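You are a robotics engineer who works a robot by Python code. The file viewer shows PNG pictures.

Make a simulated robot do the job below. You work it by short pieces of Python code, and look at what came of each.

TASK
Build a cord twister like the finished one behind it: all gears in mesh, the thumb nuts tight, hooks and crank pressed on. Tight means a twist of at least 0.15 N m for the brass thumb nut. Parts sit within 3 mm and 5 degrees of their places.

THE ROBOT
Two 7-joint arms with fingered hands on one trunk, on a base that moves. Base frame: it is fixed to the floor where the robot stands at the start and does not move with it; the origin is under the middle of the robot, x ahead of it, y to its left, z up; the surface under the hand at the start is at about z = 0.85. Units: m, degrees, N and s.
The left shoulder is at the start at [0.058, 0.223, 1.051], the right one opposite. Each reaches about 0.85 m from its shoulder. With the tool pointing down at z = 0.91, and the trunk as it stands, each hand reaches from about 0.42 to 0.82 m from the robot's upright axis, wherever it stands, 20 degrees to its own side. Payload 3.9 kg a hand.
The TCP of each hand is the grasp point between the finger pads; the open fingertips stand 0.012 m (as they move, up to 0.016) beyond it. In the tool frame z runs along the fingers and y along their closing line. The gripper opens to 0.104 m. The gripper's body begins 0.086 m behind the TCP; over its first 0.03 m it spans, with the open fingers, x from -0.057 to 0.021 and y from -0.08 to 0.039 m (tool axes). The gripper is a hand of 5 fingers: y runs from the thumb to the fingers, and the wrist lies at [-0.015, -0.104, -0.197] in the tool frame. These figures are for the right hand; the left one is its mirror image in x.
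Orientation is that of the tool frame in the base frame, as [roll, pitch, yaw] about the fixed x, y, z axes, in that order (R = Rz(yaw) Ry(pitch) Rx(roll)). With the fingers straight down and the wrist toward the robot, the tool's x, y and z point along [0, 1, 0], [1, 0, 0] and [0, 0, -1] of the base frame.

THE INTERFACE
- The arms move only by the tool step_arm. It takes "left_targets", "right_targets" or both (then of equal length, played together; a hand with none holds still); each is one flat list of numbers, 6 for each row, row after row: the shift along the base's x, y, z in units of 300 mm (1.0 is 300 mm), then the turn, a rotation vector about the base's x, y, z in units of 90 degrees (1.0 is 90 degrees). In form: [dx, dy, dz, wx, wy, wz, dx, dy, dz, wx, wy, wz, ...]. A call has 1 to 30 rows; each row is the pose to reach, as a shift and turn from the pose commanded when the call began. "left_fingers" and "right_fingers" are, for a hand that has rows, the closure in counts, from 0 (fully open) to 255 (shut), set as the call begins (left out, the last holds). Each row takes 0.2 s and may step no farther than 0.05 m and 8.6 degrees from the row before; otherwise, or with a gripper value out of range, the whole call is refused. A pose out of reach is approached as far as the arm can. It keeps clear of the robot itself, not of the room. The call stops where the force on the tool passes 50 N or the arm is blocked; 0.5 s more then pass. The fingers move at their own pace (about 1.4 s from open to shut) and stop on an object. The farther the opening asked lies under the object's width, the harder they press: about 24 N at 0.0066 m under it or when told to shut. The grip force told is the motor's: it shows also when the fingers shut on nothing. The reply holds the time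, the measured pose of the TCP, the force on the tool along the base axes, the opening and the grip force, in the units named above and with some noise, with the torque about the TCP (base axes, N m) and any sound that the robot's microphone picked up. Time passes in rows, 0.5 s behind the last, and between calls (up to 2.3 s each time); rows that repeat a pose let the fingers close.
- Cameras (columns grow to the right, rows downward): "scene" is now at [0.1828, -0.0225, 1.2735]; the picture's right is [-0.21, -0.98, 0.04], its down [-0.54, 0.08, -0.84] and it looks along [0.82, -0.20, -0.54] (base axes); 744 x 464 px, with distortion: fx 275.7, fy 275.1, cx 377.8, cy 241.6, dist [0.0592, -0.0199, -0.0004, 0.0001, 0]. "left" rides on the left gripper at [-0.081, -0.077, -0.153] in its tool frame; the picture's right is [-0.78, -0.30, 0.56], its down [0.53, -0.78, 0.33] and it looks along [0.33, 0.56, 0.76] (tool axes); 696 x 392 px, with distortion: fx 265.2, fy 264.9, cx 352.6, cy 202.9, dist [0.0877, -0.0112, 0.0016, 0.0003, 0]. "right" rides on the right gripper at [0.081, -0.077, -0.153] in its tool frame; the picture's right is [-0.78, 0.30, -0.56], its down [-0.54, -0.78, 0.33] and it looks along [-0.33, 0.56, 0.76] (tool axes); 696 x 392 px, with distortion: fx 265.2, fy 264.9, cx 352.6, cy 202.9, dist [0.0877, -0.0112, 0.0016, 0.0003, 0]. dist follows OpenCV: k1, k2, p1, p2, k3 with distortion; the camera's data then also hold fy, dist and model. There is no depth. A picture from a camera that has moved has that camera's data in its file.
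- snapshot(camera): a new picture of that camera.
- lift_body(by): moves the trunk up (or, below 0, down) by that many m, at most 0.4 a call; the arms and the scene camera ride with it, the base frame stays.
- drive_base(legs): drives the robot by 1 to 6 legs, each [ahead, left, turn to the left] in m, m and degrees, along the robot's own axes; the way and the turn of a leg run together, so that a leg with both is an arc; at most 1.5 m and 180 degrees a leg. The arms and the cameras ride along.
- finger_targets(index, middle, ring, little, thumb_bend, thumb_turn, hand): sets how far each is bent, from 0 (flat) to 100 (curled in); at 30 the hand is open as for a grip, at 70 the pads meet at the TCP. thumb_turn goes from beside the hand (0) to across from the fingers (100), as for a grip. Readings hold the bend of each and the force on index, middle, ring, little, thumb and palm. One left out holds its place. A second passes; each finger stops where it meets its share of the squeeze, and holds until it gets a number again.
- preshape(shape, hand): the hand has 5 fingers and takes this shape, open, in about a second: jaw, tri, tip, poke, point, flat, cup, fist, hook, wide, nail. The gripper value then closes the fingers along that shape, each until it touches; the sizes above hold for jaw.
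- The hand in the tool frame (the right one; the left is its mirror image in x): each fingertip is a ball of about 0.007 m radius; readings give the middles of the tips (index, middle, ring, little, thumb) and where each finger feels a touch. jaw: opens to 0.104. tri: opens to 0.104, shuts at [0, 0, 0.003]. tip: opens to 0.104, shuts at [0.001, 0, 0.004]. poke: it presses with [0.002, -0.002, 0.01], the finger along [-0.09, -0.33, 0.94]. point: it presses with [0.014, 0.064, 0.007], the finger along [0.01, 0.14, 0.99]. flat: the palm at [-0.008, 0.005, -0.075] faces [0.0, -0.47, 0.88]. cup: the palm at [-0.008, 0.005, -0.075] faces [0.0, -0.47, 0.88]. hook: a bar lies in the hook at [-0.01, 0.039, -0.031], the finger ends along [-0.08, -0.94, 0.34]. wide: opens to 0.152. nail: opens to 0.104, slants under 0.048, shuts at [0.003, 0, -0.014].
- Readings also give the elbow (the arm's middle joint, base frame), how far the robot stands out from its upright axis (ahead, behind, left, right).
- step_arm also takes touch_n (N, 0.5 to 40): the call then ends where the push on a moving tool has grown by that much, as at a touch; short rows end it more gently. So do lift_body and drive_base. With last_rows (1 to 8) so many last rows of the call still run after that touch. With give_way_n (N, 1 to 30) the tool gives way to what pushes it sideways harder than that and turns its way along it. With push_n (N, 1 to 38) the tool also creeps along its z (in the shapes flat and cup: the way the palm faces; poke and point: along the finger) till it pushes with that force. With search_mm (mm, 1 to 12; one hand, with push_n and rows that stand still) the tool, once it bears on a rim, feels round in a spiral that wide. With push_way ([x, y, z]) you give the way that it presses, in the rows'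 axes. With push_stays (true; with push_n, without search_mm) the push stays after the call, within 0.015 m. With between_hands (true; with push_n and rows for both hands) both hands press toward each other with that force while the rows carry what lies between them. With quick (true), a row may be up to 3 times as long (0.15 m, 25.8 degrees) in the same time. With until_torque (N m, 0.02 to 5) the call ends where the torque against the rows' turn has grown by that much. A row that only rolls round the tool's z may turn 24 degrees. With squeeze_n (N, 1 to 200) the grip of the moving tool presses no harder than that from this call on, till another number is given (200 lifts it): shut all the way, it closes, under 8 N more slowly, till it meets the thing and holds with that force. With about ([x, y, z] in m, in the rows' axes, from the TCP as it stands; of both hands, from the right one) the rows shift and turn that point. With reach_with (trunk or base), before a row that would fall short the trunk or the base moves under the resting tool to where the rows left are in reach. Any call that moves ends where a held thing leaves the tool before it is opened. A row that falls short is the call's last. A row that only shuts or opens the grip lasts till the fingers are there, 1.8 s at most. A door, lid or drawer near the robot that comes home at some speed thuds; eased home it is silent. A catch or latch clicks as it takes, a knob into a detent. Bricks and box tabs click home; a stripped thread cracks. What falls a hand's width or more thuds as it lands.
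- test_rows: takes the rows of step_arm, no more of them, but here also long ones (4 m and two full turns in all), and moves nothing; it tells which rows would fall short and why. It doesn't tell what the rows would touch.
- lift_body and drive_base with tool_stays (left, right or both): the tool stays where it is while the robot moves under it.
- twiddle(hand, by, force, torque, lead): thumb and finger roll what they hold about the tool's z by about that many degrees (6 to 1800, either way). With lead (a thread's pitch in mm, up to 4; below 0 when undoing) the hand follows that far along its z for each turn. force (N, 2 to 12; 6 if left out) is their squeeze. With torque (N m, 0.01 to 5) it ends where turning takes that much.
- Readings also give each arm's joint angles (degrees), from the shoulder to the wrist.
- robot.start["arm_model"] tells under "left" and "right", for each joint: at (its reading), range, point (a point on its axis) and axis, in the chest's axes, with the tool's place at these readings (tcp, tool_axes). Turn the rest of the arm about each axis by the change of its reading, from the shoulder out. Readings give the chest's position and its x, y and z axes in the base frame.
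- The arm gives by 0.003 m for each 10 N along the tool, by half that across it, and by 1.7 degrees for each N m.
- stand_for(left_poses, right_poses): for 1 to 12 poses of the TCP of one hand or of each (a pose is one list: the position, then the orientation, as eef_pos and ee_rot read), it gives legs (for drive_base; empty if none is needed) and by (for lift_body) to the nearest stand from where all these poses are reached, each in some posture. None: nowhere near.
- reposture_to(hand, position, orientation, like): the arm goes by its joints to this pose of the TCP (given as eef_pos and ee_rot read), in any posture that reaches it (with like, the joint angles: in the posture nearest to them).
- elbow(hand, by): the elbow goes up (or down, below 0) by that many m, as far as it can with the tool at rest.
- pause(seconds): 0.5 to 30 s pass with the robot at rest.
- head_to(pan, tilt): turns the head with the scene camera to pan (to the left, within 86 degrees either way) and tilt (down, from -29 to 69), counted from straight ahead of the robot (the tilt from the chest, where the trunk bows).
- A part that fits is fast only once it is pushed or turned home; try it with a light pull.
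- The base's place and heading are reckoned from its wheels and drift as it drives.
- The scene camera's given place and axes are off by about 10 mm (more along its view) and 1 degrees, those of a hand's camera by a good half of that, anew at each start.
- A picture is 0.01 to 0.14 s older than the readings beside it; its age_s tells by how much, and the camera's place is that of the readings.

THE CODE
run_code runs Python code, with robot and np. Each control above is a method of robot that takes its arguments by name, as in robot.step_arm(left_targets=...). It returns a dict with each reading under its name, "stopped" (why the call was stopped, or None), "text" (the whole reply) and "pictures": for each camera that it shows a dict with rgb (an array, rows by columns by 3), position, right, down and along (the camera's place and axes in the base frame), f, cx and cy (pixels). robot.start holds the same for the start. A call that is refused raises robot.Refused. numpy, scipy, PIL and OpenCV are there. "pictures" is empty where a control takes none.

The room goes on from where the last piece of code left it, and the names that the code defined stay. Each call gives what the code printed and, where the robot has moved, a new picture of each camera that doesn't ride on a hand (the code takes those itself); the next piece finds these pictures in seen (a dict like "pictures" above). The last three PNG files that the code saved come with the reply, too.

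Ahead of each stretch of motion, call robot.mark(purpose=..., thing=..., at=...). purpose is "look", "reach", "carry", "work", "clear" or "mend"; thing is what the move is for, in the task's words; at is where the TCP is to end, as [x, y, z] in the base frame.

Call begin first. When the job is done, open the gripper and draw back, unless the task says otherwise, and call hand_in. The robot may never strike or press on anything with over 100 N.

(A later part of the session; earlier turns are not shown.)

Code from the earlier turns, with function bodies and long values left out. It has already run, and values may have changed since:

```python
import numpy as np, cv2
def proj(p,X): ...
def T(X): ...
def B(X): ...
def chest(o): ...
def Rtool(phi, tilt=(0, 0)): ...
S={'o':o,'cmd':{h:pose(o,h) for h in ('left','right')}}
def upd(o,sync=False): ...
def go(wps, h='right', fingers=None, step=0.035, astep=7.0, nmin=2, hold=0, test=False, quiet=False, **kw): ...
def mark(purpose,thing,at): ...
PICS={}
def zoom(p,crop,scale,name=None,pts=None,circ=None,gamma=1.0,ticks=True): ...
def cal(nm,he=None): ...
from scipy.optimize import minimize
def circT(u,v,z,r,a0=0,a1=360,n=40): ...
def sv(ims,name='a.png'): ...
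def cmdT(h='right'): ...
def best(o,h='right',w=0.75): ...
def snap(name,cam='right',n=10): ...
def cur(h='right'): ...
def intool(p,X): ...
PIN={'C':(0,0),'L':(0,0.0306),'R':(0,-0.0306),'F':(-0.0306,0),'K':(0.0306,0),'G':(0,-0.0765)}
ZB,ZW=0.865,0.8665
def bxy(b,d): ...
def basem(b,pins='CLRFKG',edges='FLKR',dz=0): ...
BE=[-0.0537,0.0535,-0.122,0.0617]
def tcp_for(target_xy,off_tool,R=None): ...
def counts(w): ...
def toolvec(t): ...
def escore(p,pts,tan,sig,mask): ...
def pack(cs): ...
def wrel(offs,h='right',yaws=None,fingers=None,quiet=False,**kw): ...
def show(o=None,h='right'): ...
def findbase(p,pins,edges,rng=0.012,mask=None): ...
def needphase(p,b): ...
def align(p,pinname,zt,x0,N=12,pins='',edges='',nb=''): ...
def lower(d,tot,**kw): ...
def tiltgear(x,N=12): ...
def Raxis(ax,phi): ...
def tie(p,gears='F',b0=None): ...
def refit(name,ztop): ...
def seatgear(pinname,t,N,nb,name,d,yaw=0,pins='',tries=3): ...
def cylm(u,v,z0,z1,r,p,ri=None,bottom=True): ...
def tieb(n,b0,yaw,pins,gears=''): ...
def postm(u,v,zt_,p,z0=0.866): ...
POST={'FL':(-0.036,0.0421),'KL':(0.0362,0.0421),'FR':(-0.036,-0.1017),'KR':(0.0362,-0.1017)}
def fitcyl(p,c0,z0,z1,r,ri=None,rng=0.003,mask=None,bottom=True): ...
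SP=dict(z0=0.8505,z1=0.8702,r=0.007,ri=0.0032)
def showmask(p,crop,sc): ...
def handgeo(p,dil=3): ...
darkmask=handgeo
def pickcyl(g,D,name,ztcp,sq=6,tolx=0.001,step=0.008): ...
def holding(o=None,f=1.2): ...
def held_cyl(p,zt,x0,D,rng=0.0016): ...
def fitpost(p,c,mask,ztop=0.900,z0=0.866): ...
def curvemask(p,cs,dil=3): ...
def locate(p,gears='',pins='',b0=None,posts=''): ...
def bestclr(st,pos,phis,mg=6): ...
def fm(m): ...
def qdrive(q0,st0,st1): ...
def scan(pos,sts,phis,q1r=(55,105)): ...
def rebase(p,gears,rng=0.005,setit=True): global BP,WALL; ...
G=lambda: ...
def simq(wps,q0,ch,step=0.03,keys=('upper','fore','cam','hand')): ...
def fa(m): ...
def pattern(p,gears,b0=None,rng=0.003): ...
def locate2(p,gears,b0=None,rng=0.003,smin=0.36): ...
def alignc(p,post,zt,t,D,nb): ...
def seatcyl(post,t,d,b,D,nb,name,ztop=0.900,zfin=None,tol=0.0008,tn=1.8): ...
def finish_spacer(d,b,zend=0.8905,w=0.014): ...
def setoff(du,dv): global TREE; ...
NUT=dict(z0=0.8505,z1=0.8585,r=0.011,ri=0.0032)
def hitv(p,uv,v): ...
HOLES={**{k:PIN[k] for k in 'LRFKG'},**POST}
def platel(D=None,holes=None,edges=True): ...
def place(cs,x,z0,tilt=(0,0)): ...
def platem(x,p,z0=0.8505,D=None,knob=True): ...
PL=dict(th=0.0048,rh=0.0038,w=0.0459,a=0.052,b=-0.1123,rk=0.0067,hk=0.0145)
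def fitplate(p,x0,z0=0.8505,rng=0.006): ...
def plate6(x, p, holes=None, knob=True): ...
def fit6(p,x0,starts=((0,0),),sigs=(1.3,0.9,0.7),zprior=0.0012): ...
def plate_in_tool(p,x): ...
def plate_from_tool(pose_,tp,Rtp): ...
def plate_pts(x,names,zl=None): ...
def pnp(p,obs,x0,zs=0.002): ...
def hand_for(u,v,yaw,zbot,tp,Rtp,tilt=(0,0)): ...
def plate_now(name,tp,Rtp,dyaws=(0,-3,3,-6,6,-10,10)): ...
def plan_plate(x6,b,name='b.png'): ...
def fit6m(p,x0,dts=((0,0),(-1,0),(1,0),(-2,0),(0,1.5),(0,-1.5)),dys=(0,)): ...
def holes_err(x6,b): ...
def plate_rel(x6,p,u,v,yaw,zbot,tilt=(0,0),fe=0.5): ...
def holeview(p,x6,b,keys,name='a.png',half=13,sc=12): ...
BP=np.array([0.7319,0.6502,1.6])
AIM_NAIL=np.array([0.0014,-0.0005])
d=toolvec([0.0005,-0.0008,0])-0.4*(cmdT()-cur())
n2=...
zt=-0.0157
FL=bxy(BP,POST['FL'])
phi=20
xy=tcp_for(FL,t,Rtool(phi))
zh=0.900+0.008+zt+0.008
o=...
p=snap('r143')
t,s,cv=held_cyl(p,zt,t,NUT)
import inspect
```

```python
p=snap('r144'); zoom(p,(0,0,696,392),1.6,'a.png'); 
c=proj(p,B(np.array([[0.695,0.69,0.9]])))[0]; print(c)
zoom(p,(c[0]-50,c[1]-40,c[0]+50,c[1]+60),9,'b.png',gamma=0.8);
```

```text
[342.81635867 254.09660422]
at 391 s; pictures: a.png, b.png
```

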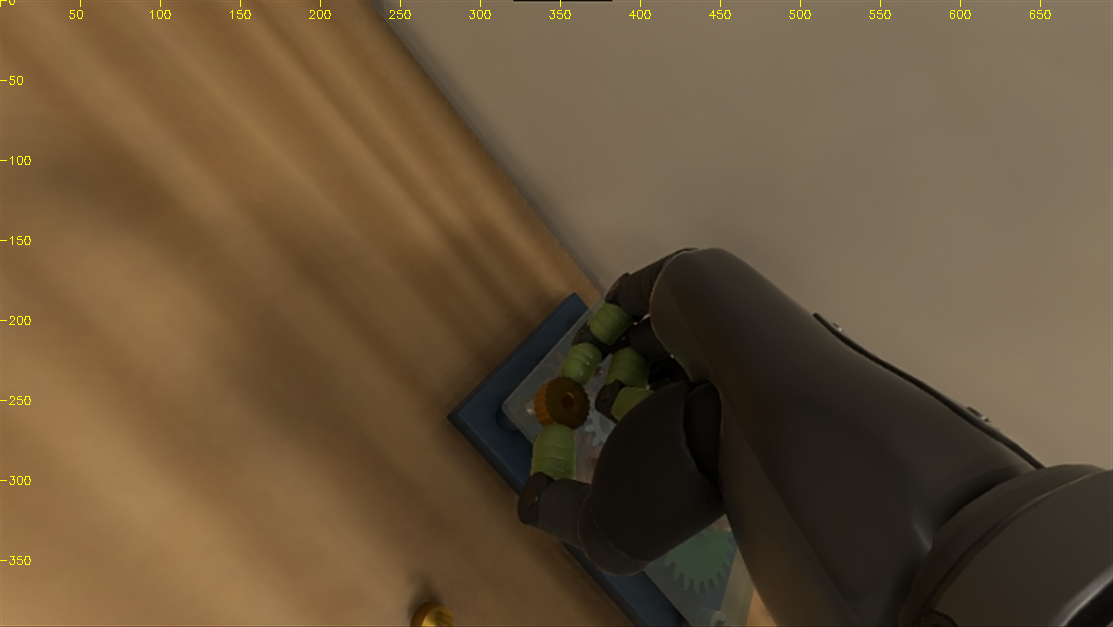

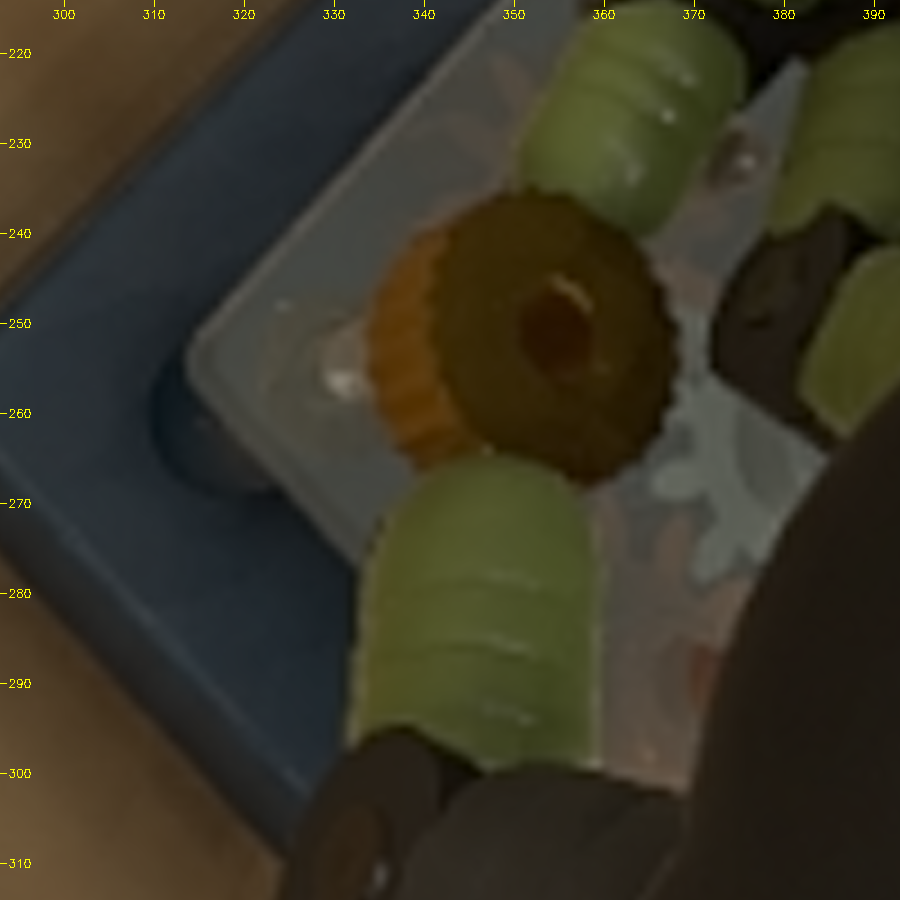

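```python
p=cal('r144'); print(zt,t, S['o']['right_fingertips'])
t,s,cv=held_cyl(p,zt,t,NUT); print(t,s)
P,R=p['pose']; G=T(P+R@t); print(G)
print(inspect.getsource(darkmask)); print(PL,HOLES)
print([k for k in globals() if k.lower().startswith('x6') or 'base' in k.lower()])
c=bxy(BP,POST['FL']); print(c)
cs=cv+postm(*c,0.9,p,0.891)+[circT(*c,0.886,0.007,n=30),circT(*c,0.866,0.007,n=30)]
x6=np.array([*bxy(BP,(0,-0.0298)),BP[2],0.901,0,0]); 
cs2=plate6(x6,p,holes=list(HOLES))
zoom(p,(270,170,420,320),6,'a.png',circ=[proj(p,B(c_)) for c_ in cs+cs2],gamma=0.7);
```

```text
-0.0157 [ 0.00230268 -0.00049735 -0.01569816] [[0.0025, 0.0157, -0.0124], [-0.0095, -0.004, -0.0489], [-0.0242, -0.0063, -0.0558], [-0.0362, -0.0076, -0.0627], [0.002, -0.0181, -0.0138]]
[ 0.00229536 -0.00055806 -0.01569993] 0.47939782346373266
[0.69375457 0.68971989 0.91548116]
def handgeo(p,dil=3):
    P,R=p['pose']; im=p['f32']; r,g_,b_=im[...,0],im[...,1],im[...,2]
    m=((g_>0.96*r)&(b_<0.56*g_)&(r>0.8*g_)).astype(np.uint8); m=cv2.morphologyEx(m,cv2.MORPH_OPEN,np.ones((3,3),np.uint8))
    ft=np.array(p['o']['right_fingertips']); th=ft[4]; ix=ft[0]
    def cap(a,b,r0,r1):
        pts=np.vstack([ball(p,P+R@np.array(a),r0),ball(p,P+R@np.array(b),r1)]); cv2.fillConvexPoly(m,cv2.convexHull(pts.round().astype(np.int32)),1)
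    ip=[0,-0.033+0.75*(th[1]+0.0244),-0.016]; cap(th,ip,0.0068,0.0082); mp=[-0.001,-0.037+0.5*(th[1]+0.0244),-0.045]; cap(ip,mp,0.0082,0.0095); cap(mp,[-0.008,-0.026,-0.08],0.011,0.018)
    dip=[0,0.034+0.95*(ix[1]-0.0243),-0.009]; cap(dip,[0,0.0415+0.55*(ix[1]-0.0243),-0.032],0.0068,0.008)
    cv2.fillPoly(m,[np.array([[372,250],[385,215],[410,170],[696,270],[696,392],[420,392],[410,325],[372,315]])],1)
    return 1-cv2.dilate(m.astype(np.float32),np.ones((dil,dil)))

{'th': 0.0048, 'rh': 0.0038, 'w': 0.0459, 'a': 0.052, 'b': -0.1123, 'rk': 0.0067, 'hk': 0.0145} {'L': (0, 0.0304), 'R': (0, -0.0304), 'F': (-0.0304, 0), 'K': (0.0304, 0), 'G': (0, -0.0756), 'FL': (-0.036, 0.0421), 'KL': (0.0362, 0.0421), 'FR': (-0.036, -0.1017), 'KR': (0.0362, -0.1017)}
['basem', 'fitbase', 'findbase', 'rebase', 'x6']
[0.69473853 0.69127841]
at 391 s; pictures: a.png
```

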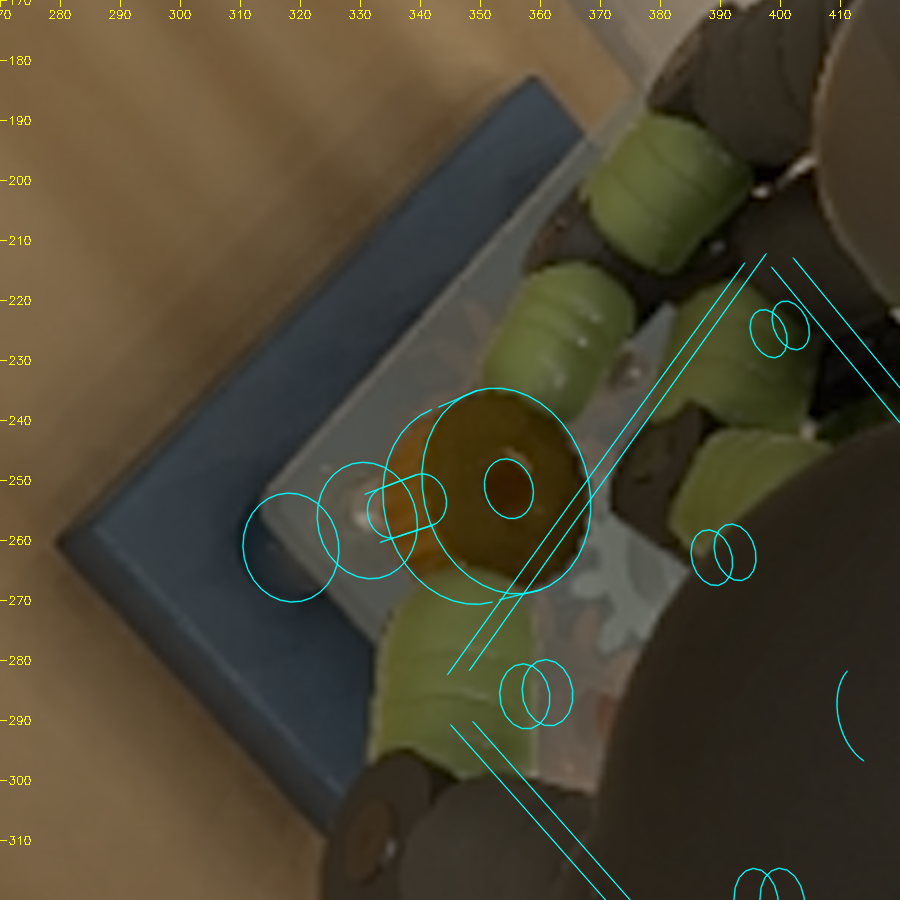

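```python
x6=np.array([BP[0],BP[1],BP[2],0.901,0,0]); 
cs2=plate6(x6,p,holes=list(HOLES))
gs=[]
b,gs,msg=locate2(p,['G'],smin=0.2); print(b,msg)
zoom(p,(270,170,490,390),4.5,'a.png',circ=[proj(p,B(c_)) for c_ in cs+cs2+gs],gamma=0.7);
```

```text
[0.7319 0.6502 1.6    0.    ]  G0.07 NOFIT
at 391 s; pictures: a.png
```

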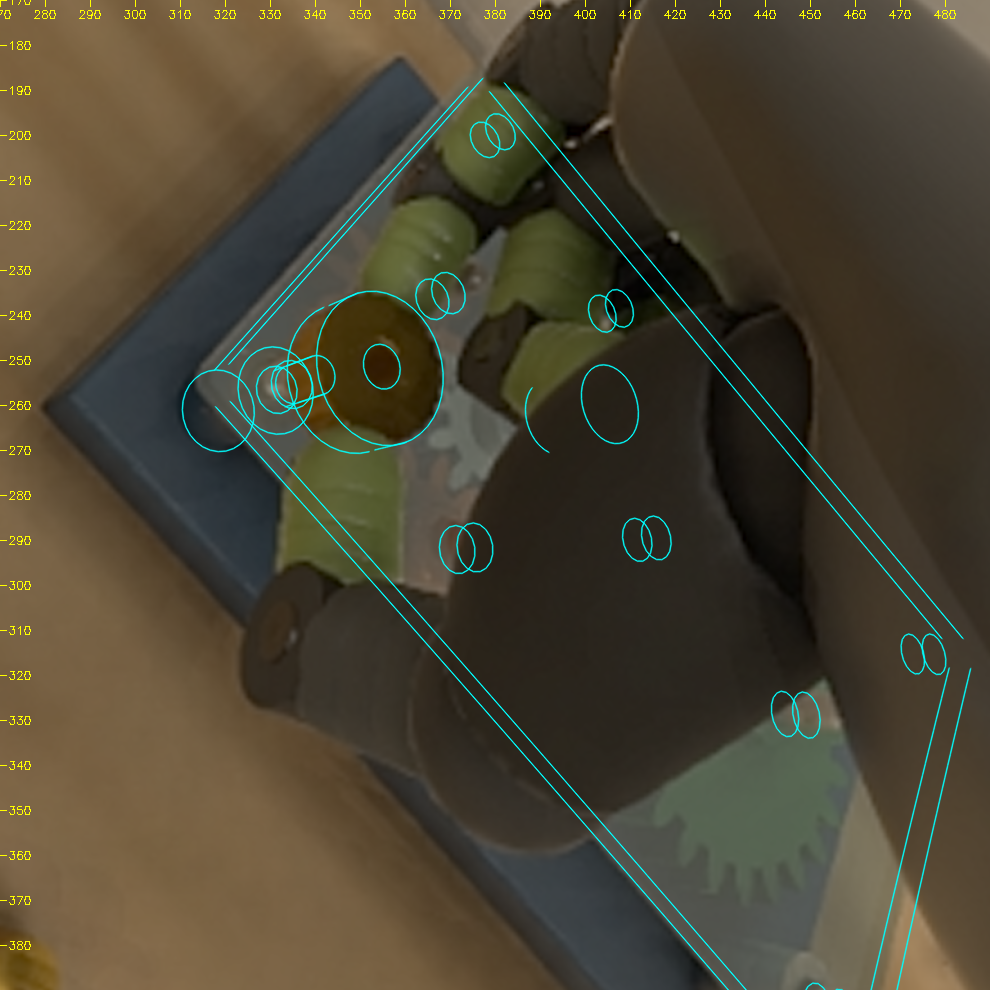

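```python
print(BE,ZB,ZW)
NAILPOLY=np.array([[333,262],[330,294],[321,312],[326,330],[358,345],[375,360],[400,357],[456,322],[480,392],[696,392],[696,270],[430,150],[385,170],[355,205],[349,232],[333,243]])
def nailmask(p,extra=None):
    m=np.ones(p['rgb'].shape[:2],np.float32); cv2.fillPoly(m,[NAILPOLY],0); return cv2.erode(m,np.ones((3,3)))
def asm(b,p,dz=0,posts=('FL','KL','FR','KR'),pe=True):
    cs=basem(b,'','FLKR',dz)
    if pe: cs+=[c for c in plate6([b[0],b[1],b[2],0.901+dz,0,0],p,holes=[],knob=False)]
    for k in posts:
        c=bxy(b,POST[k]); d=T(p['position'])[:2]-c; a=np.degrees(np.arctan2(d[1],d[0])); cs.append(circT(*c,0.866+dz,0.007,a-80,a+80,16))
    return cs
m=nailmask(p)
for nm,f in dict(base=lambda b:basem(b,'','FLKR'),plate=lambda b:plate6([b[0],b[1],b[2],0.901,0,0],p,holes=[],knob=False)[4:],plateb=lambda b:plate6([b[0],b[1],b[2],0.901,0,0],p,holes=[],knob=False)[:4],both=lambda b:asm(b,p)).items():
    best_=[]
    for du in np.arange(-0.003,0.0031,0.0003):
        for dv in np.arange(-0.003,0.0031,0.0003):
            k=pack(f([BP[0]+du,BP[1]+dv,BP[2]])); best_.append((escore(p,k[0],k[1],0.7,m),du,dv))
    best_.sort(reverse=True); print(nm,[(round(a,1),round(b_*1e3,1),round(c_*1e3,1)) for a,b_,c_ in best_[:4]])
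zoom(p,(270,170,390,320),6,'a.png',circ=[proj(p,B(c_)) for c_ in asm(BP,p)],gamma=0.7);
zoom(p,(270,170,390,320),6,'b.png',gamma=0.7);
```

```text
[-0.0537, 0.0535, -0.122, 0.0617] 0.865 0.8665
base [(24.5, -0.0, 2.4), (24.5, 0.3, 2.1), (24.5, 0.3, 2.4), (24.4, -0.0, 2.1)]
plate [(30.4, -3.0, 3.0), (29.5, -2.7, 3.0), (27.7, -3.0, 2.7), (27.6, -2.4, 3.0)]
plateb [(30.5, -0.6, 2.4), (30.0, -0.6, 2.1), (29.8, -0.9, 2.4), (29.8, -0.3, 2.4)]
both [(78.0, -0.6, 2.7), (77.9, -0.3, 2.7), (77.8, -0.3, 3.0), (77.4, -0.6, 3.0)]
at 391 s; pictures: a.png, b.png
```

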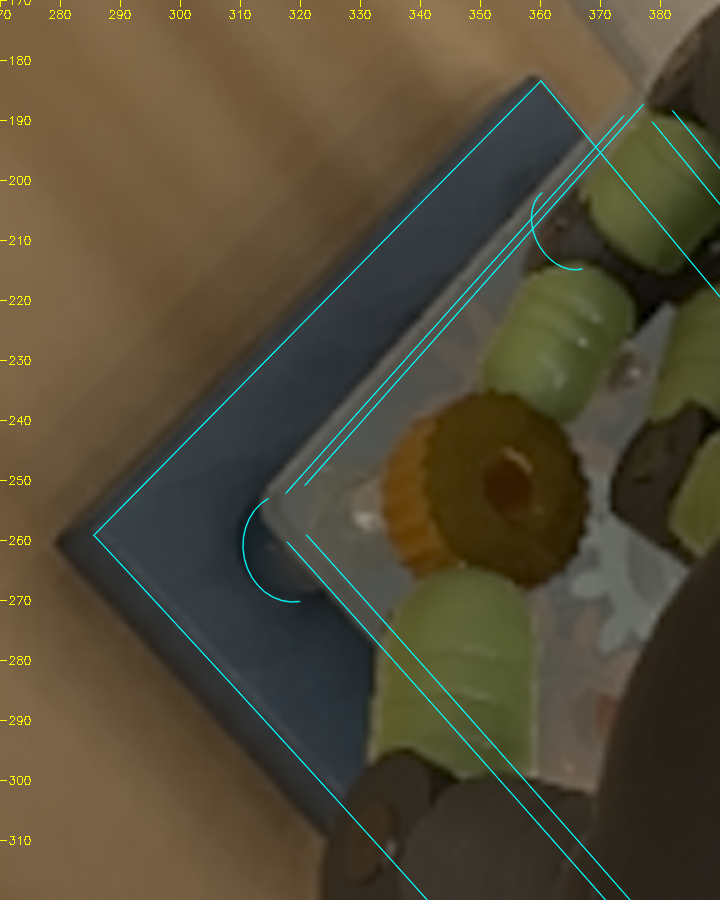

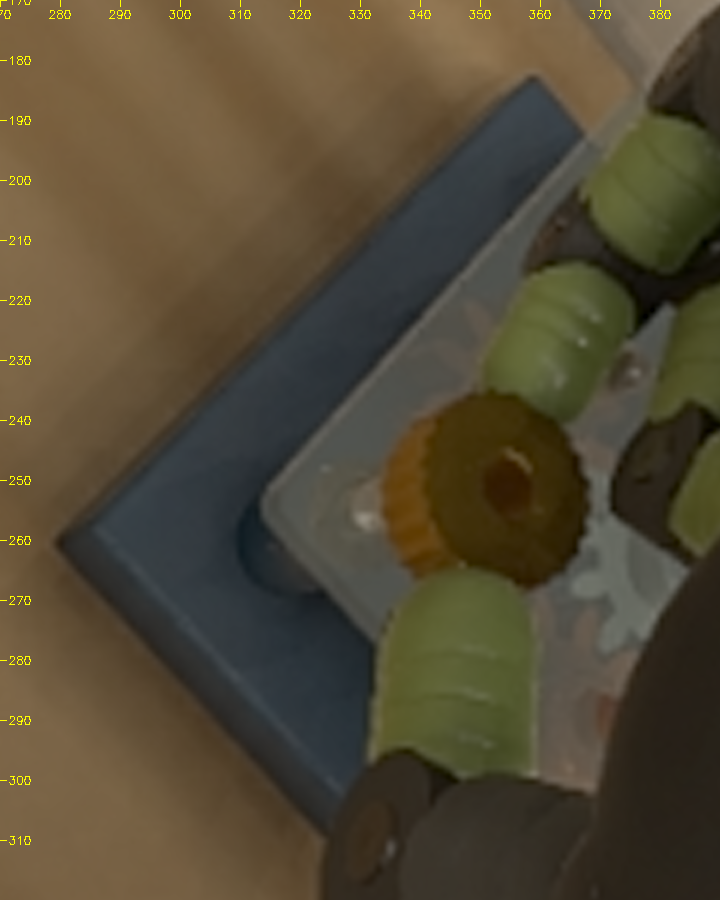

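```python
def asm2(b,p,dz=0,posts=('FL','KL','FR','KR')):
    cs=basem(b,'','FLKR',dz)
    cs+=plate6([b[0],b[1],b[2],0.901+dz,0,0],p,holes=[],knob=False)[:4]
    cs=[np.linspace(c[0],c[-1],80) for c in cs]
    for k in posts:
        c=bxy(b,POST[k]); d=T(p['position'])[:2]-c; a=np.degrees(np.arctan2(d[1],d[0])); cs.append(circT(*c,0.866+dz,0.007,a-80,a+80,16))
    return cs
def locate3(p,m,b0=None,rng=0.003,posts=('FL','KL','FR','KR')):
    b0=BP if b0 is None else b0; k=pack(asm2(b0,p,0,posts)); g=np.arange(-rng,rng+1e-6,0.0005)
    c=max((escore(p,k[0]+[du,dv,0],k[1],0.7,m),du,dv) for du in g for dv in g)
    r=minimize(lambda x:-escore(p,k[0]+[c[1]+x[0]*3e-4,c[2]+x[1]*3e-4,0],k[1],0.65,m),np.zeros(2),method='Nelder-Mead',options=dict(initial_simplex=[[0,0],[1,0],[0,1]],xatol=0.03,fatol=1e-6))
    return np.array([b0[0]+c[1]+r.x[0]*3e-4,b0[1]+c[2]+r.x[1]*3e-4,b0[2]]),-r.fun
b,s=locate3(p,nailmask(p)); print(b,s)
d=bxy(b,POST['FL'])-G[:2]; print(d)
mark('carry','thumb nut',[*(cur()[:2]+d),0.893])
e=(cmdT()-cur())[:2]; dd=d-0.5*e
o=wrel([(dd[0]*0.6,dd[1]*0.6,-0.0015),(dd[0],dd[1],-0.0045),(dd[0],dd[1],-0.0048)],fingers=255,squeeze_n=5)
print(o['right_fingertips'],o.get('right_touch'))
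p=snap('r145'); b,s=locate3(p,nailmask(p),b); t,s2,cv=held_cyl(p,zt,t,NUT); P,R=p['pose']; G=T(P+R@t); print(b,s,t,s2,G,(bxy(b,POST['FL'])-G[:2])*1e3)
zoom(p,(270,170,390,320),6,'a.png',circ=[proj(p,B(c_)) for c_ in asm2(b,p)+cv],gamma=0.7);
zoom(p,(270,170,390,320),6,'b.png',gamma=0.7);
```

```text
[0.73154137 0.65249718 1.6       ] 132.95750345461386
[0.00062534 0.00385569]
pos [0.6961 0.6911 0.8946] read [0.6 0.3 0. ] cmd [-0.3  1.4  0.9] phi 20.3 z [-0.002  0.003] F [-0.3 -0.1  0.5] M [0.03 0.05 0.01] open 0.0144 ff [5.6, 0.0, 0.0, 0.1, 5.6, 0.0]
  q [24, 82, -49, 98, -142, 57, -95] clr 0.059 fore elb [0.562 0.366 1.213] t 392.4
[[0.0017, 0.0141, -0.0133], [-0.0084, -0.0041, -0.0557], [-0.0246, -0.0056, -0.0632], [-0.0357, -0.0075, -0.0677], [0.0031, -0.0157, -0.0153]] [[0.0026, 0.0092, -0.014], None, None, None, [0.0043, -0.0113, -0.0152]]
[0.73205192 0.65243373 1.6       ] 108.7675251407536 [ 0.00276723  0.00011505 -0.01569921] 0.4393150706497428 [0.69527731 0.6937415  0.91027963] [-0.38685754 -0.22935929]
at 392 s; pictures: scene, a.png, b.png
```

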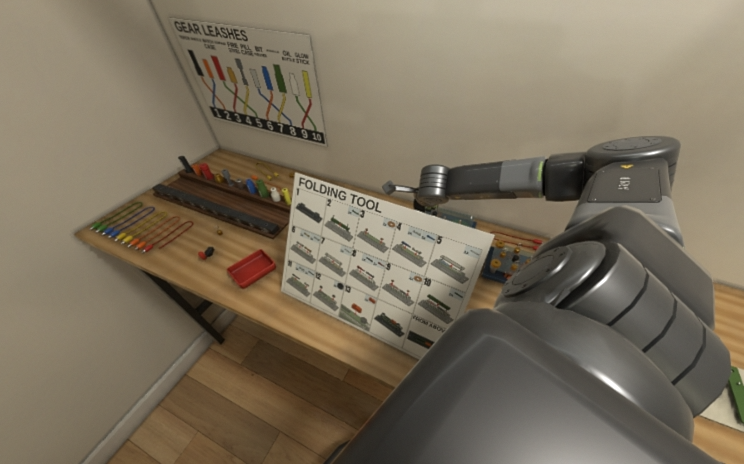

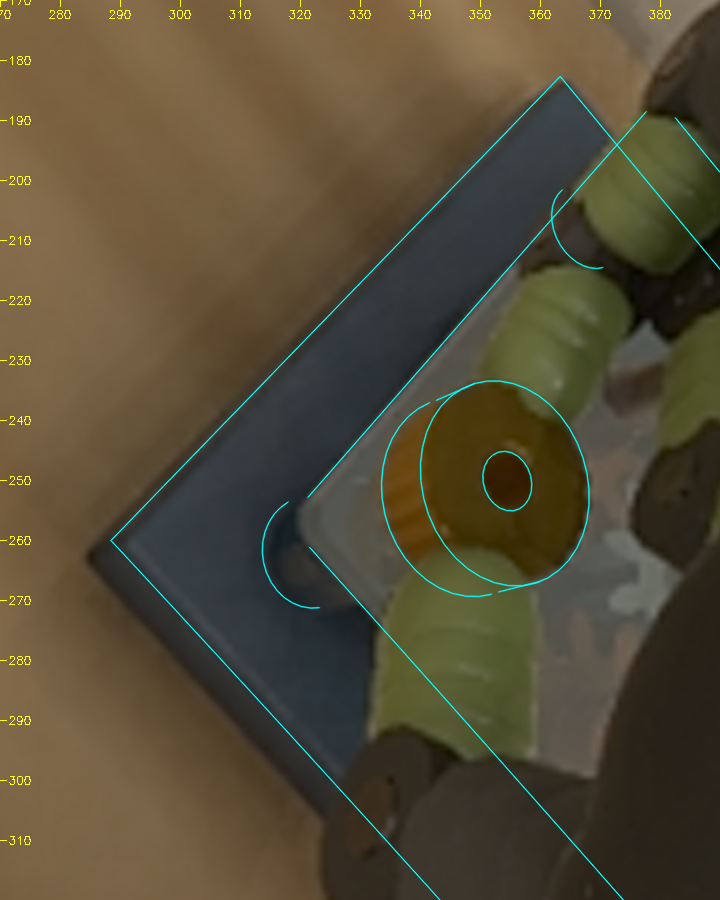

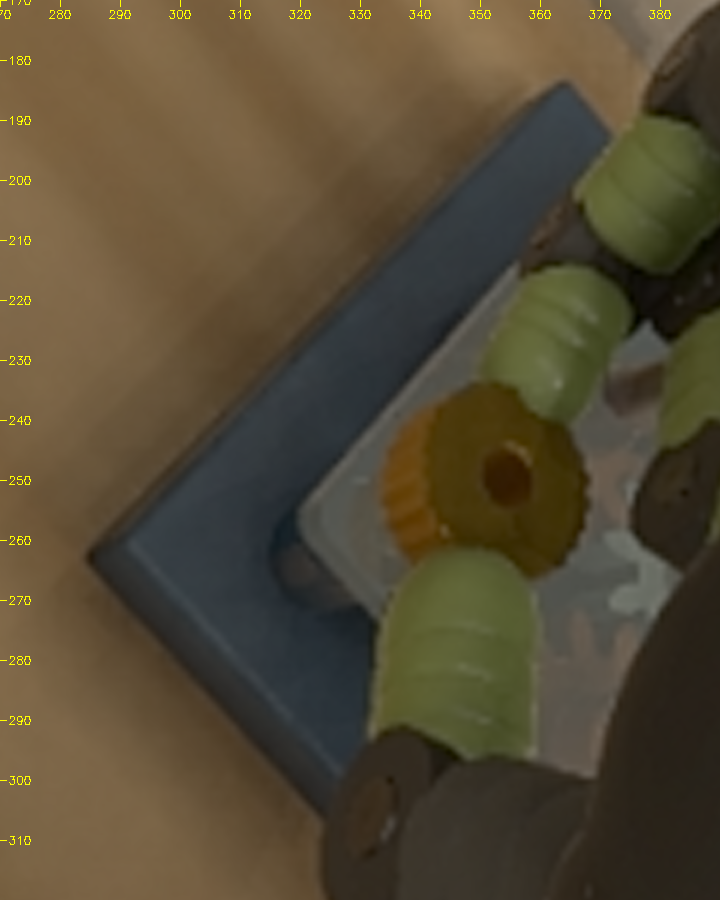

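```python
zt=-0.0165
e=(cmdT()-cur())[:2]; print(e)
o=lower(np.array([0.0003,-0.0010]),0.008,touch_n=2.0)
print(o['right_fingertips'],o.get('right_touch'))
p=snap('r146'); b,s=locate3(p,nailmask(p),b); t,s2,cv=held_cyl(p,zt,t,NUT); P,R=p['pose']; G=T(P+R@t); print(b,s,t,s2,G,(bxy(b,POST['FL'])-G[:2])*1e3)
sv([zoom(p,(280,200,390,320),6,circ=[proj(p,B(c_)) for c_ in asm2(b,p)+cv],gamma=0.7),zoom(p,(280,200,390,320),6,gamma=0.7)])
```

```text
[-0.00025537  0.00135208]
pos [0.6966 0.69   0.8886] read [ 0.7 -0.  -0.2] cmd [ 0.2 -0.  -0.1] phi 20.3 z [-0.002  0.003] F [ 0.2 -0.7  0.6] M [-0.   -0.01  0.  ] open 0.0144 ff [5.3, 0.0, 0.0, 0.0, 6.0, 0.0]
  q [24, 82, -49, 98, -143, 56, -95] clr 0.058 fore elb [0.561 0.366 1.211] t 394.4
  STOPPED: stopped in row 7 (right hand): the force on the tool changed by as much as was asked; the commanded pose now l
[[0.0017, 0.0141, -0.0133], [-0.0088, -0.0024, -0.0575], [-0.025, -0.0067, -0.064], [-0.0367, -0.0064, -0.0686], [0.0031, -0.0157, -0.0153]] [[0.0021, 0.0095, -0.0133], None, None, None, [0.0035, -0.011, -0.016]]
[0.73210361 0.65236578 1.6       ] 99.89172603267161 [ 0.00225804 -0.00056058 -0.01650115] 0.411211138587161 [0.69528241 0.69190791 0.9051513 ] [-0.34027427  1.536275  ]
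at 394 s; pictures: scene, a.png
```

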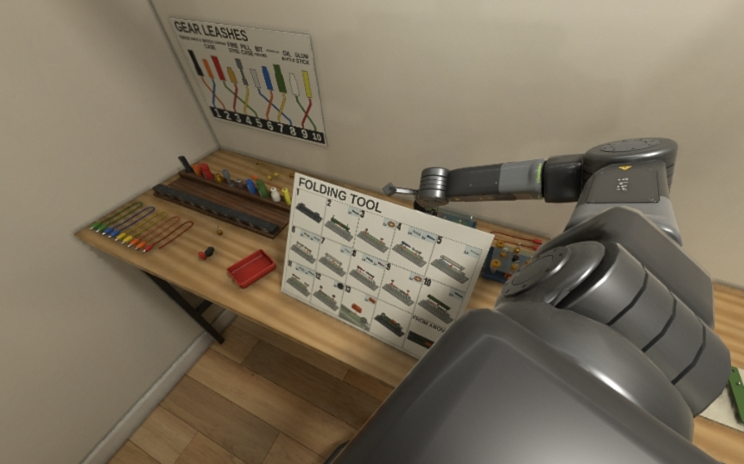

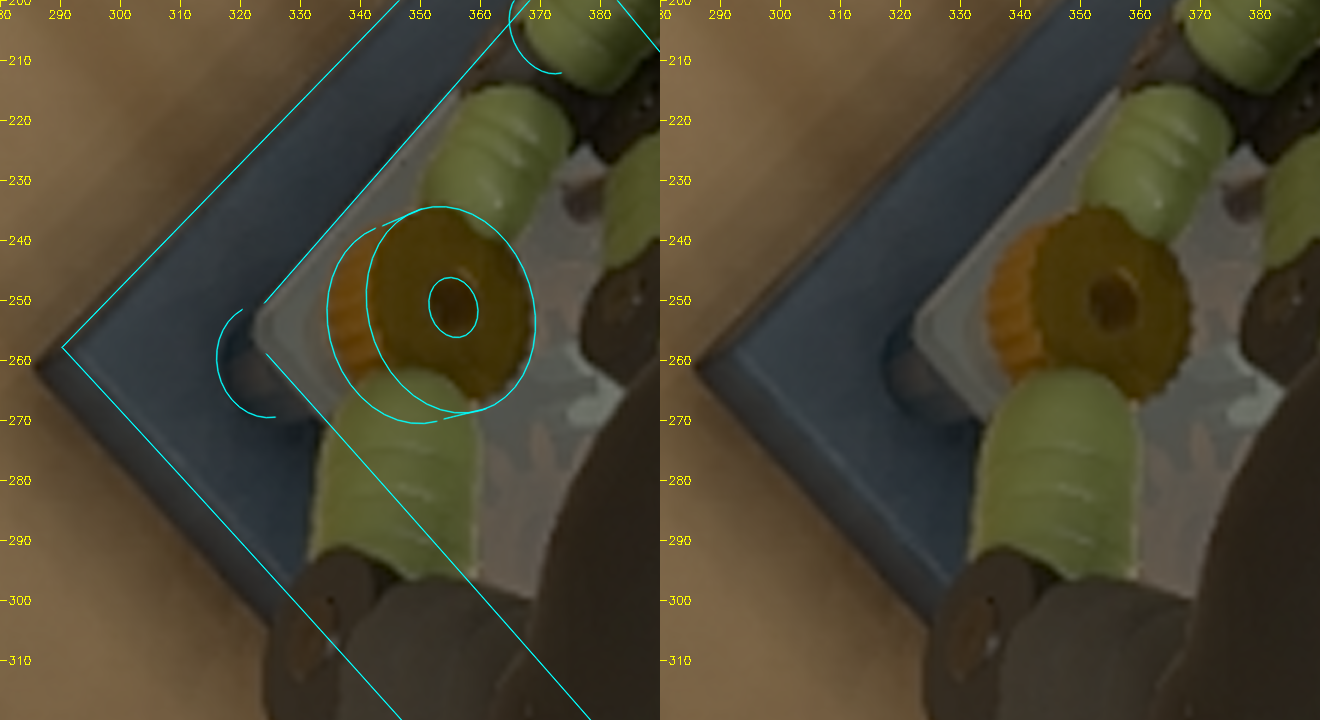

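```python
mark('work','thumb nut',cur()-[0,0,0.001])
o=upd(robot.twiddle(hand='right',by=360,force=6,torque=0.2,lead=1.0)); S['cmd']['right']=best(o,'right',0.5); show(o); print(o['text'][-900:])
print(o['right_fingertips'],o.get('right_touch'))
p=snap('r147'); b,s=locate3(p,nailmask(p),b); t,s2,cv=held_cyl(p,zt,t,NUT); P,R=p['pose']; G=T(P+R@t); print(b,s,t,s2,G,(bxy(b,POST['FL'])-G[:2])*1e3)
sv([zoom(p,(280,200,390,320),6,circ=[proj(p,B(c_)) for c_ in asm2(b,p)+cv],gamma=0.7),zoom(p,(280,200,390,320),6,gamma=0.7)])
```

```text
pos [0.6967 0.6908 0.8878] read [0.2 0.4 0.6] cmd [0.1 0.1 0.2] phi 20.3 z [-0.003  0.002] F [ 0.1 -0.1 -0.2] M [-0.    0.04  0.  ] open 0.0221 ff [0.0, 0.0, 0.1, 0.0, 0.2, 0.0]
  q [24, 82, -49, 98, -143, 56, -95] clr 0.058 fore elb [0.561 0.367 1.209] t 416.9
706]
right_eef_pos: [0.9775, 0.0884, 0.8884]
right_ee_rot: [-179.8, -0.2, 70.8]
right_wrist_force: [0.0, -0.1, -0.2]
right_moment: [0.02, 0.03, 0.0]
right_opening: 0.0221
right_grasp_force: 0.1
right_shape: nail
right_bend: [72.0, 95.0, 96.0, 98.0, 50.0, 100.0]
right_finger forces: [0.0, 0.0, 0.1, 0.0, 0.2, 0.0]
right_fingertips: [[0.0076, 0.0193, -0.0126], [-0.009, -0.0027, -0.0501], [-0.0247, -0.0069, -0.0566], [-0.0361, -0.0071, -0.0642], [0.0003, -0.0187, -0.0144]]
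right_joint angles: [23.6, 81.6, -48.9, 97.5, -142.6, 56.3, -94.9]
right_elbow: [0.665, -0.0725, 1.2127]
trunk travel left (down, up): [-0.377, 0.014]
robot x, y, heading: [0.3453, 0.3743, 30.5]
stands out: [0.547, 0.313, 0.503, 0.621]
chest position: [0.3256, 0.357, 1.2619]
chest axes: [[0.8624, 0.5062, -0.0019], [-0.5062, 0.8624, 0.0011], [0.0022, 0.0, 1.0]]
head pan, tilt: [-45.0, 48.0]
fingers rolled: 357.0
strokes: 11
[[0.0076, 0.0193, -0.0126], [-0.009, -0.0027, -0.0501], [-0.0247, -0.0069, -0.0566], [-0.0361, -0.0071, -0.0642], [0.0003, -0.0187, -0.0144]] None
[0.73192576 0.65224715 1.6       ] 92.39983354874632 [ 0.00173957 -0.00100021 -0.01650065] 0.497911848676376 [0.69516587 0.69206038 0.90432541] [-0.40157466  1.26517595]
at 417 s; pictures: scene, a.png
```

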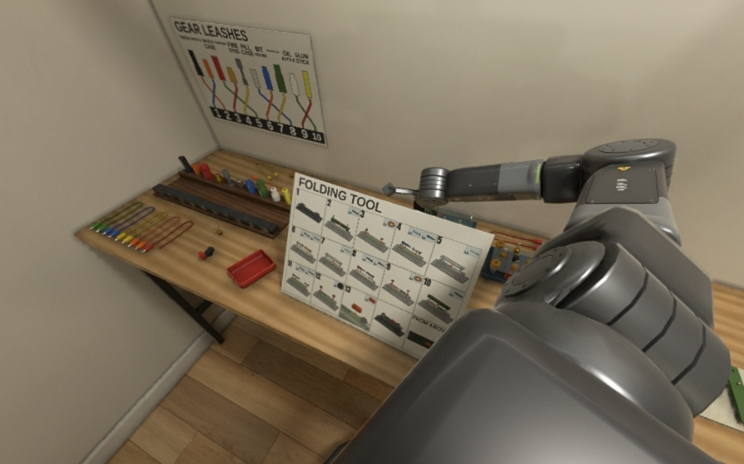

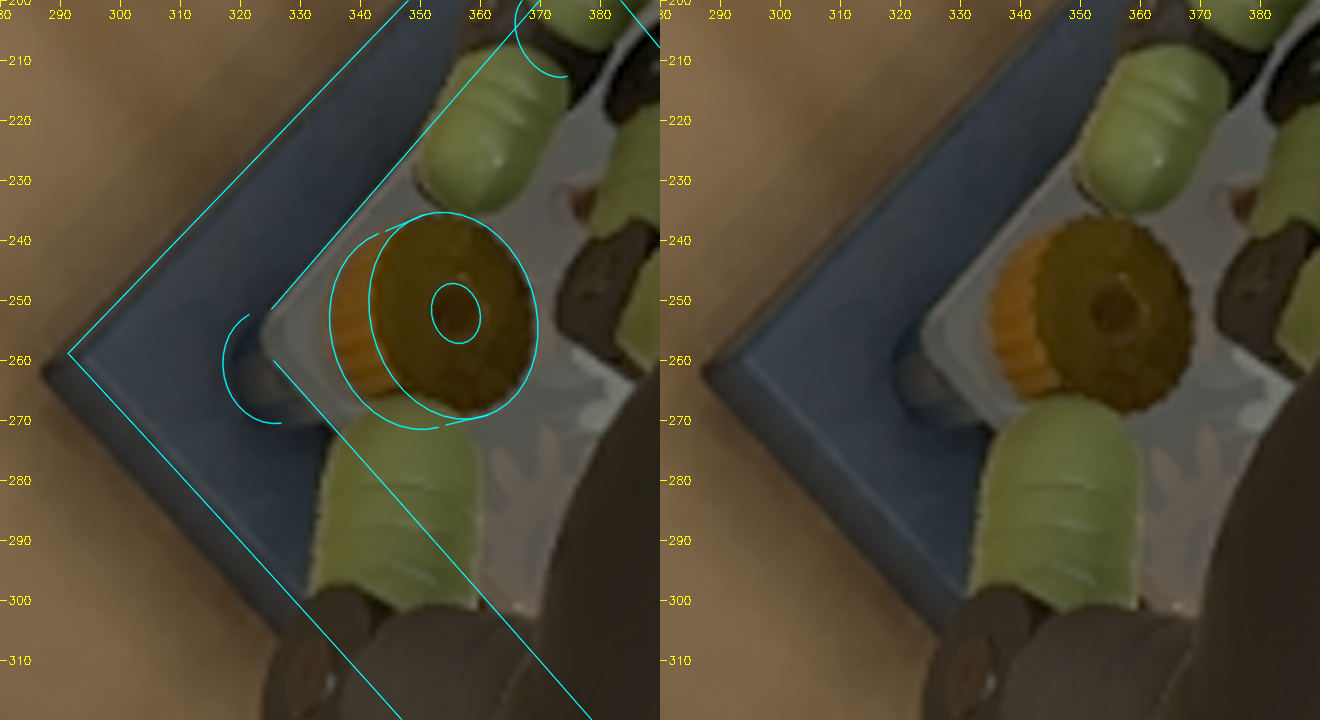

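```python
def tw(by,lead,force=6,torque=0.2):
    kw=dict(hand='right',by=by,force=force,lead=lead); 
    if torque: kw['torque']=torque
    o=upd(robot.twiddle(**kw)); S['cmd']['right']=best(o,'right',0.5); show(o); print({k:o[k] for k in o if k in('fingers rolled','strokes','stopped') or 'torq' in k or 'twid' in k or 'why' in k}); print(o['text'][:300] if o['stopped'] else '',o['right_fingertips'][0],o['right_fingertips'][4]); return o
def nutz(p,c,z0=0.900,z1=0.909,m=None):
    # height of a nut whose axis is at c, from edges
    m=np.ones(p['rgb'].shape[:2],np.float32) if m is None else m; r=[]
    for z in np.arange(z0-0.004,z1,0.0002):
        k=pack(cylm(c[0],c[1],z-0.008,z,0.011,p,None)); r.append((escore(p,k[0],k[1],0.65,m)/len(k[0]),z))
    return max(r)
mark('work','thumb nut',cur()-[0,0,0.0016])
o=tw(950,0.6)
p=snap('r148'); b,s=locate3(p,nailmask(p),b); t,s2,cv=held_cyl(p,zt,t,NUT); P,R=p['pose']; G=T(P+R@t); print(b,s,t,s2,G,(bxy(b,POST['FL'])-G[:2])*1e3)
sv([zoom(p,(280,200,390,320),6,circ=[proj(p,B(c_)) for c_ in asm2(b,p)+cv],gamma=0.7),zoom(p,(280,200,390,320),6,gamma=0.7)])
```

```text
pos [0.6977 0.6912 0.8879] read [0.1 0.1 0.2] cmd [0.  0.  0.1] phi 39.0 z [-0.002  0.003] F [-0.2  0.2 -0.1] M [ 0.03 -0.   -0.02] open 0.0373 ff [0.2, 0.0, 0.0, 0.1, 0.1, 0.0]
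  q [21, 86, -50, 96, -136, 39, -113] clr 0.073 fore elb [0.561 0.355 1.23 ] t 496.4
  STOPPED: the twist at the wrist rose to the torque asked for
{'stopped': 'the twist at the wrist rose to the torque asked for', 'fingers rolled': 916.0, 'strokes': 25}
t: 496.4
left_eef_pos: [0.6415, 0.8033, 1.2934]
left_ee_rot: [179.9, 0.1, 120.4]
left_wrist_force: [0.3, 0.3, -0.5]
left_moment: [-0.01, 0.0, 0.03]
left_opening: 0.1036
left_grasp_force: 0.1
left_shape: jaw
left_bend: [30.0, 30.0, 30.0, 30.0, 30.0, 97.0]
left_finger forces: [0.1, 0.0, 0.0, 0.1, 0.1, [0.0012, 0.0269, -0.0129] [0.0017, -0.0268, -0.016]
[0.73163137 0.65192371 1.6       ] 61.55892202012075 [ 0.00449926 -0.00233248 -0.01649182] 0.5519150843782349 [0.69305004 0.69320296 0.90438915] [ 1.41986105 -0.20084803]
at 496 s; pictures: scene, a.png
```

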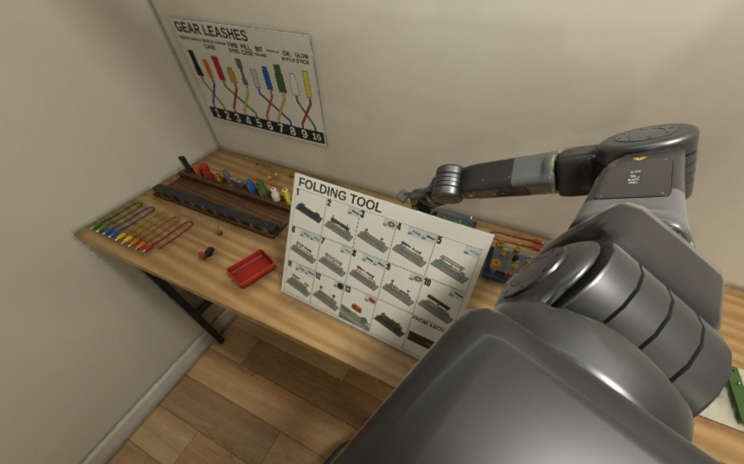

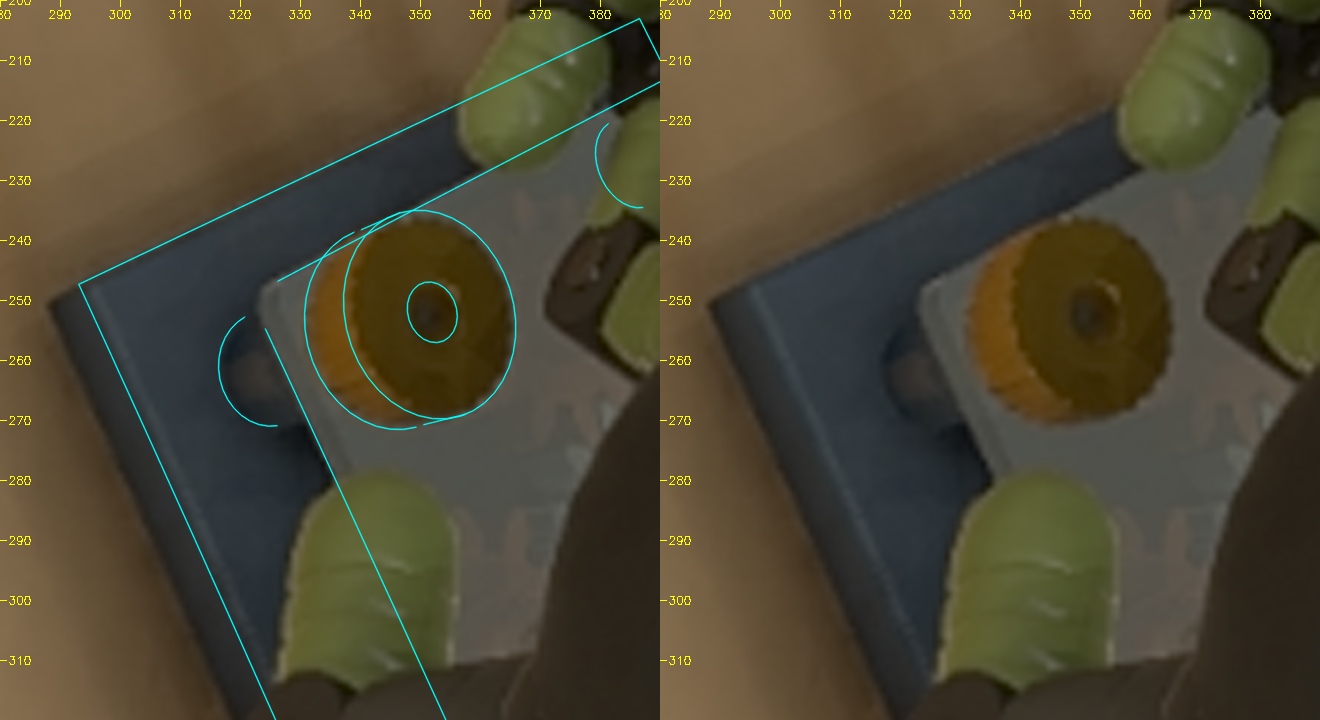

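```python
p=cal('r148')
def stack(b,p,post,dz=0,gap=0):
    c=bxy(b,POST[post]); return plate6([b[0],b[1],b[2],0.901+dz,0,0],p,holes=[],knob=False)+cylm(c[0],c[1],0.891+gap+dz,0.899+gap+dz,0.011,p,0.0032)+[circT(*c,0.866+dz,0.007,n=30)]+basem(b,'','FLKR',dz)
b2=b+[0.0006,-0.0008,0]
sv([zoom(p,(305,222,375,292),10,circ=[proj(p,B(c_)) for c_ in stack(b2,p,'FL')],gamma=0.7),zoom(p,(305,222,375,292),10,gamma=0.6)])
# best views of the finished one
r=[]
for k in PICS:
    q=PICS[k]
    if q.get('cam')!='right': continue
    try: q=cal(k)
    except Exception as e: continue
    X=B(np.array([[0.65,0.40,0.9]])); uv=proj(q,X)[0]; dd=np.linalg.norm(X[0]-q['position'])
    if 0<uv[0]<696 and 0<uv[1]<392 and (X[0]-q['position'])@q['along']>0: r.append((round(dd,3),k,uv.round().tolist(),T(q['position']).round(2).tolist()))
print(sorted(r)[:40])
```

```text
[(0.251, 'r13', [258.0, 304.0], [0.58, 0.43, 1.14]), (0.275, 'r44', [288.0, 334.0], [0.58, 0.47, 1.16]), (0.276, 'r4', [167.0, 118.0], [0.55, 0.28, 1.13]), (0.278, 'r3', [162.0, 109.0], [0.55, 0.28, 1.13]), (0.396, 'r126', [495.0, 243.0], [0.75, 0.74, 1.08]), (0.396, 'r127', [495.0, 243.0], [0.75, 0.74, 1.08]), (0.397, 'r128', [496.0, 243.0], [0.75, 0.74, 1.08]), (0.405, 'r125', [481.0, 246.0], [0.75, 0.74, 1.1]), (0.41, 'r129', [490.0, 245.0], [0.75, 0.75, 1.09]), (0.413, 'r43', [538.0, 224.0], [0.26, 0.38, 1.04]), (0.415, 'r42', [540.0, 222.0], [0.26, 0.38, 1.04]), (0.418, 'r41', [518.0, 226.0], [0.26, 0.38, 1.06]), (0.566, 'r0', [298.0, 109.0], [0.34, 0.14, 1.3]), (0.627, 'r116', [576.0, 159.0], [0.71, 1.01, 1.02]), (0.628, 'r115', [577.0, 159.0], [0.71, 1.01, 1.02]), (0.631, 'r114', [561.0, 165.0], [0.71, 1.01, 1.05]), (0.634, 'r117', [557.0, 166.0], [0.71, 1.01, 1.05]), (0.678, 'r2', [320.0, 280.0], [0.34, 0.48, 1.5]), (0.685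, 'r113', [577.0, 288.0], [0.67, 1.05, 1.11]), (0.719, 'r1', [266.0, 156.0], [0.34, 0.14, 1.5]), (0.726, 'r88', [558.0, 101.0], [0.64, 1.11, 1.02]), (0.726, 'r89', [558.0, 101.0], [0.64, 1.12, 1.03]), (0.728, 'r87', [545.0, 108.0], [0.64, 1.11, 1.05]), (0.777, 'r94', [569.0, 246.0], [0.65, 1.14, 1.13]), (0.804, 'r86', [589.0, 287.0], [0.64, 1.17, 1.13])]
at 496 s; pictures: a.png
```

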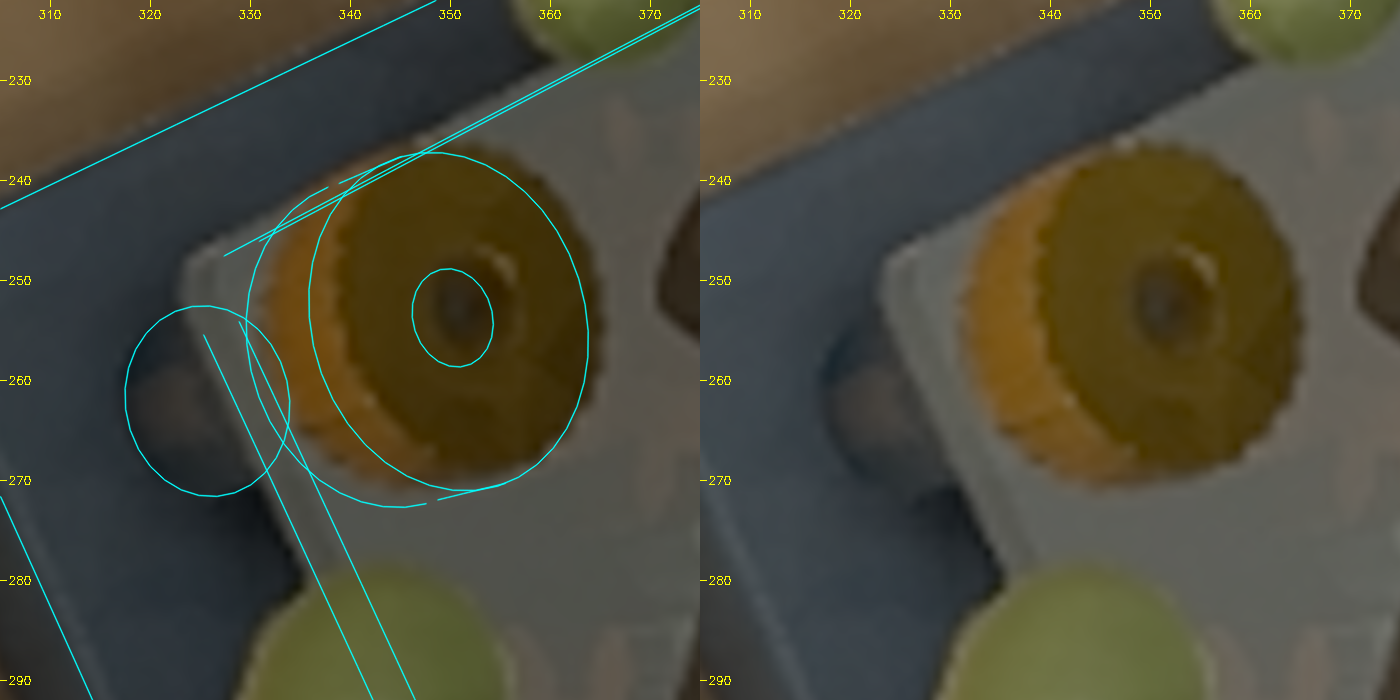

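```python
ims=[]
for k in ['r13','r44','r4']:
    q=cal(k); uv=proj(q,B(np.array([[0.65,0.38,0.89]])))[0]; x,y=int(uv[0]),min(int(uv[1]),300); zoom(q,(x-110,y-100,x+110,y+92),5.5,'%s.png'%k,gamma=0.7)
```

```text
at 496 s; pictures: r13.png, r44.png, r4.png
```

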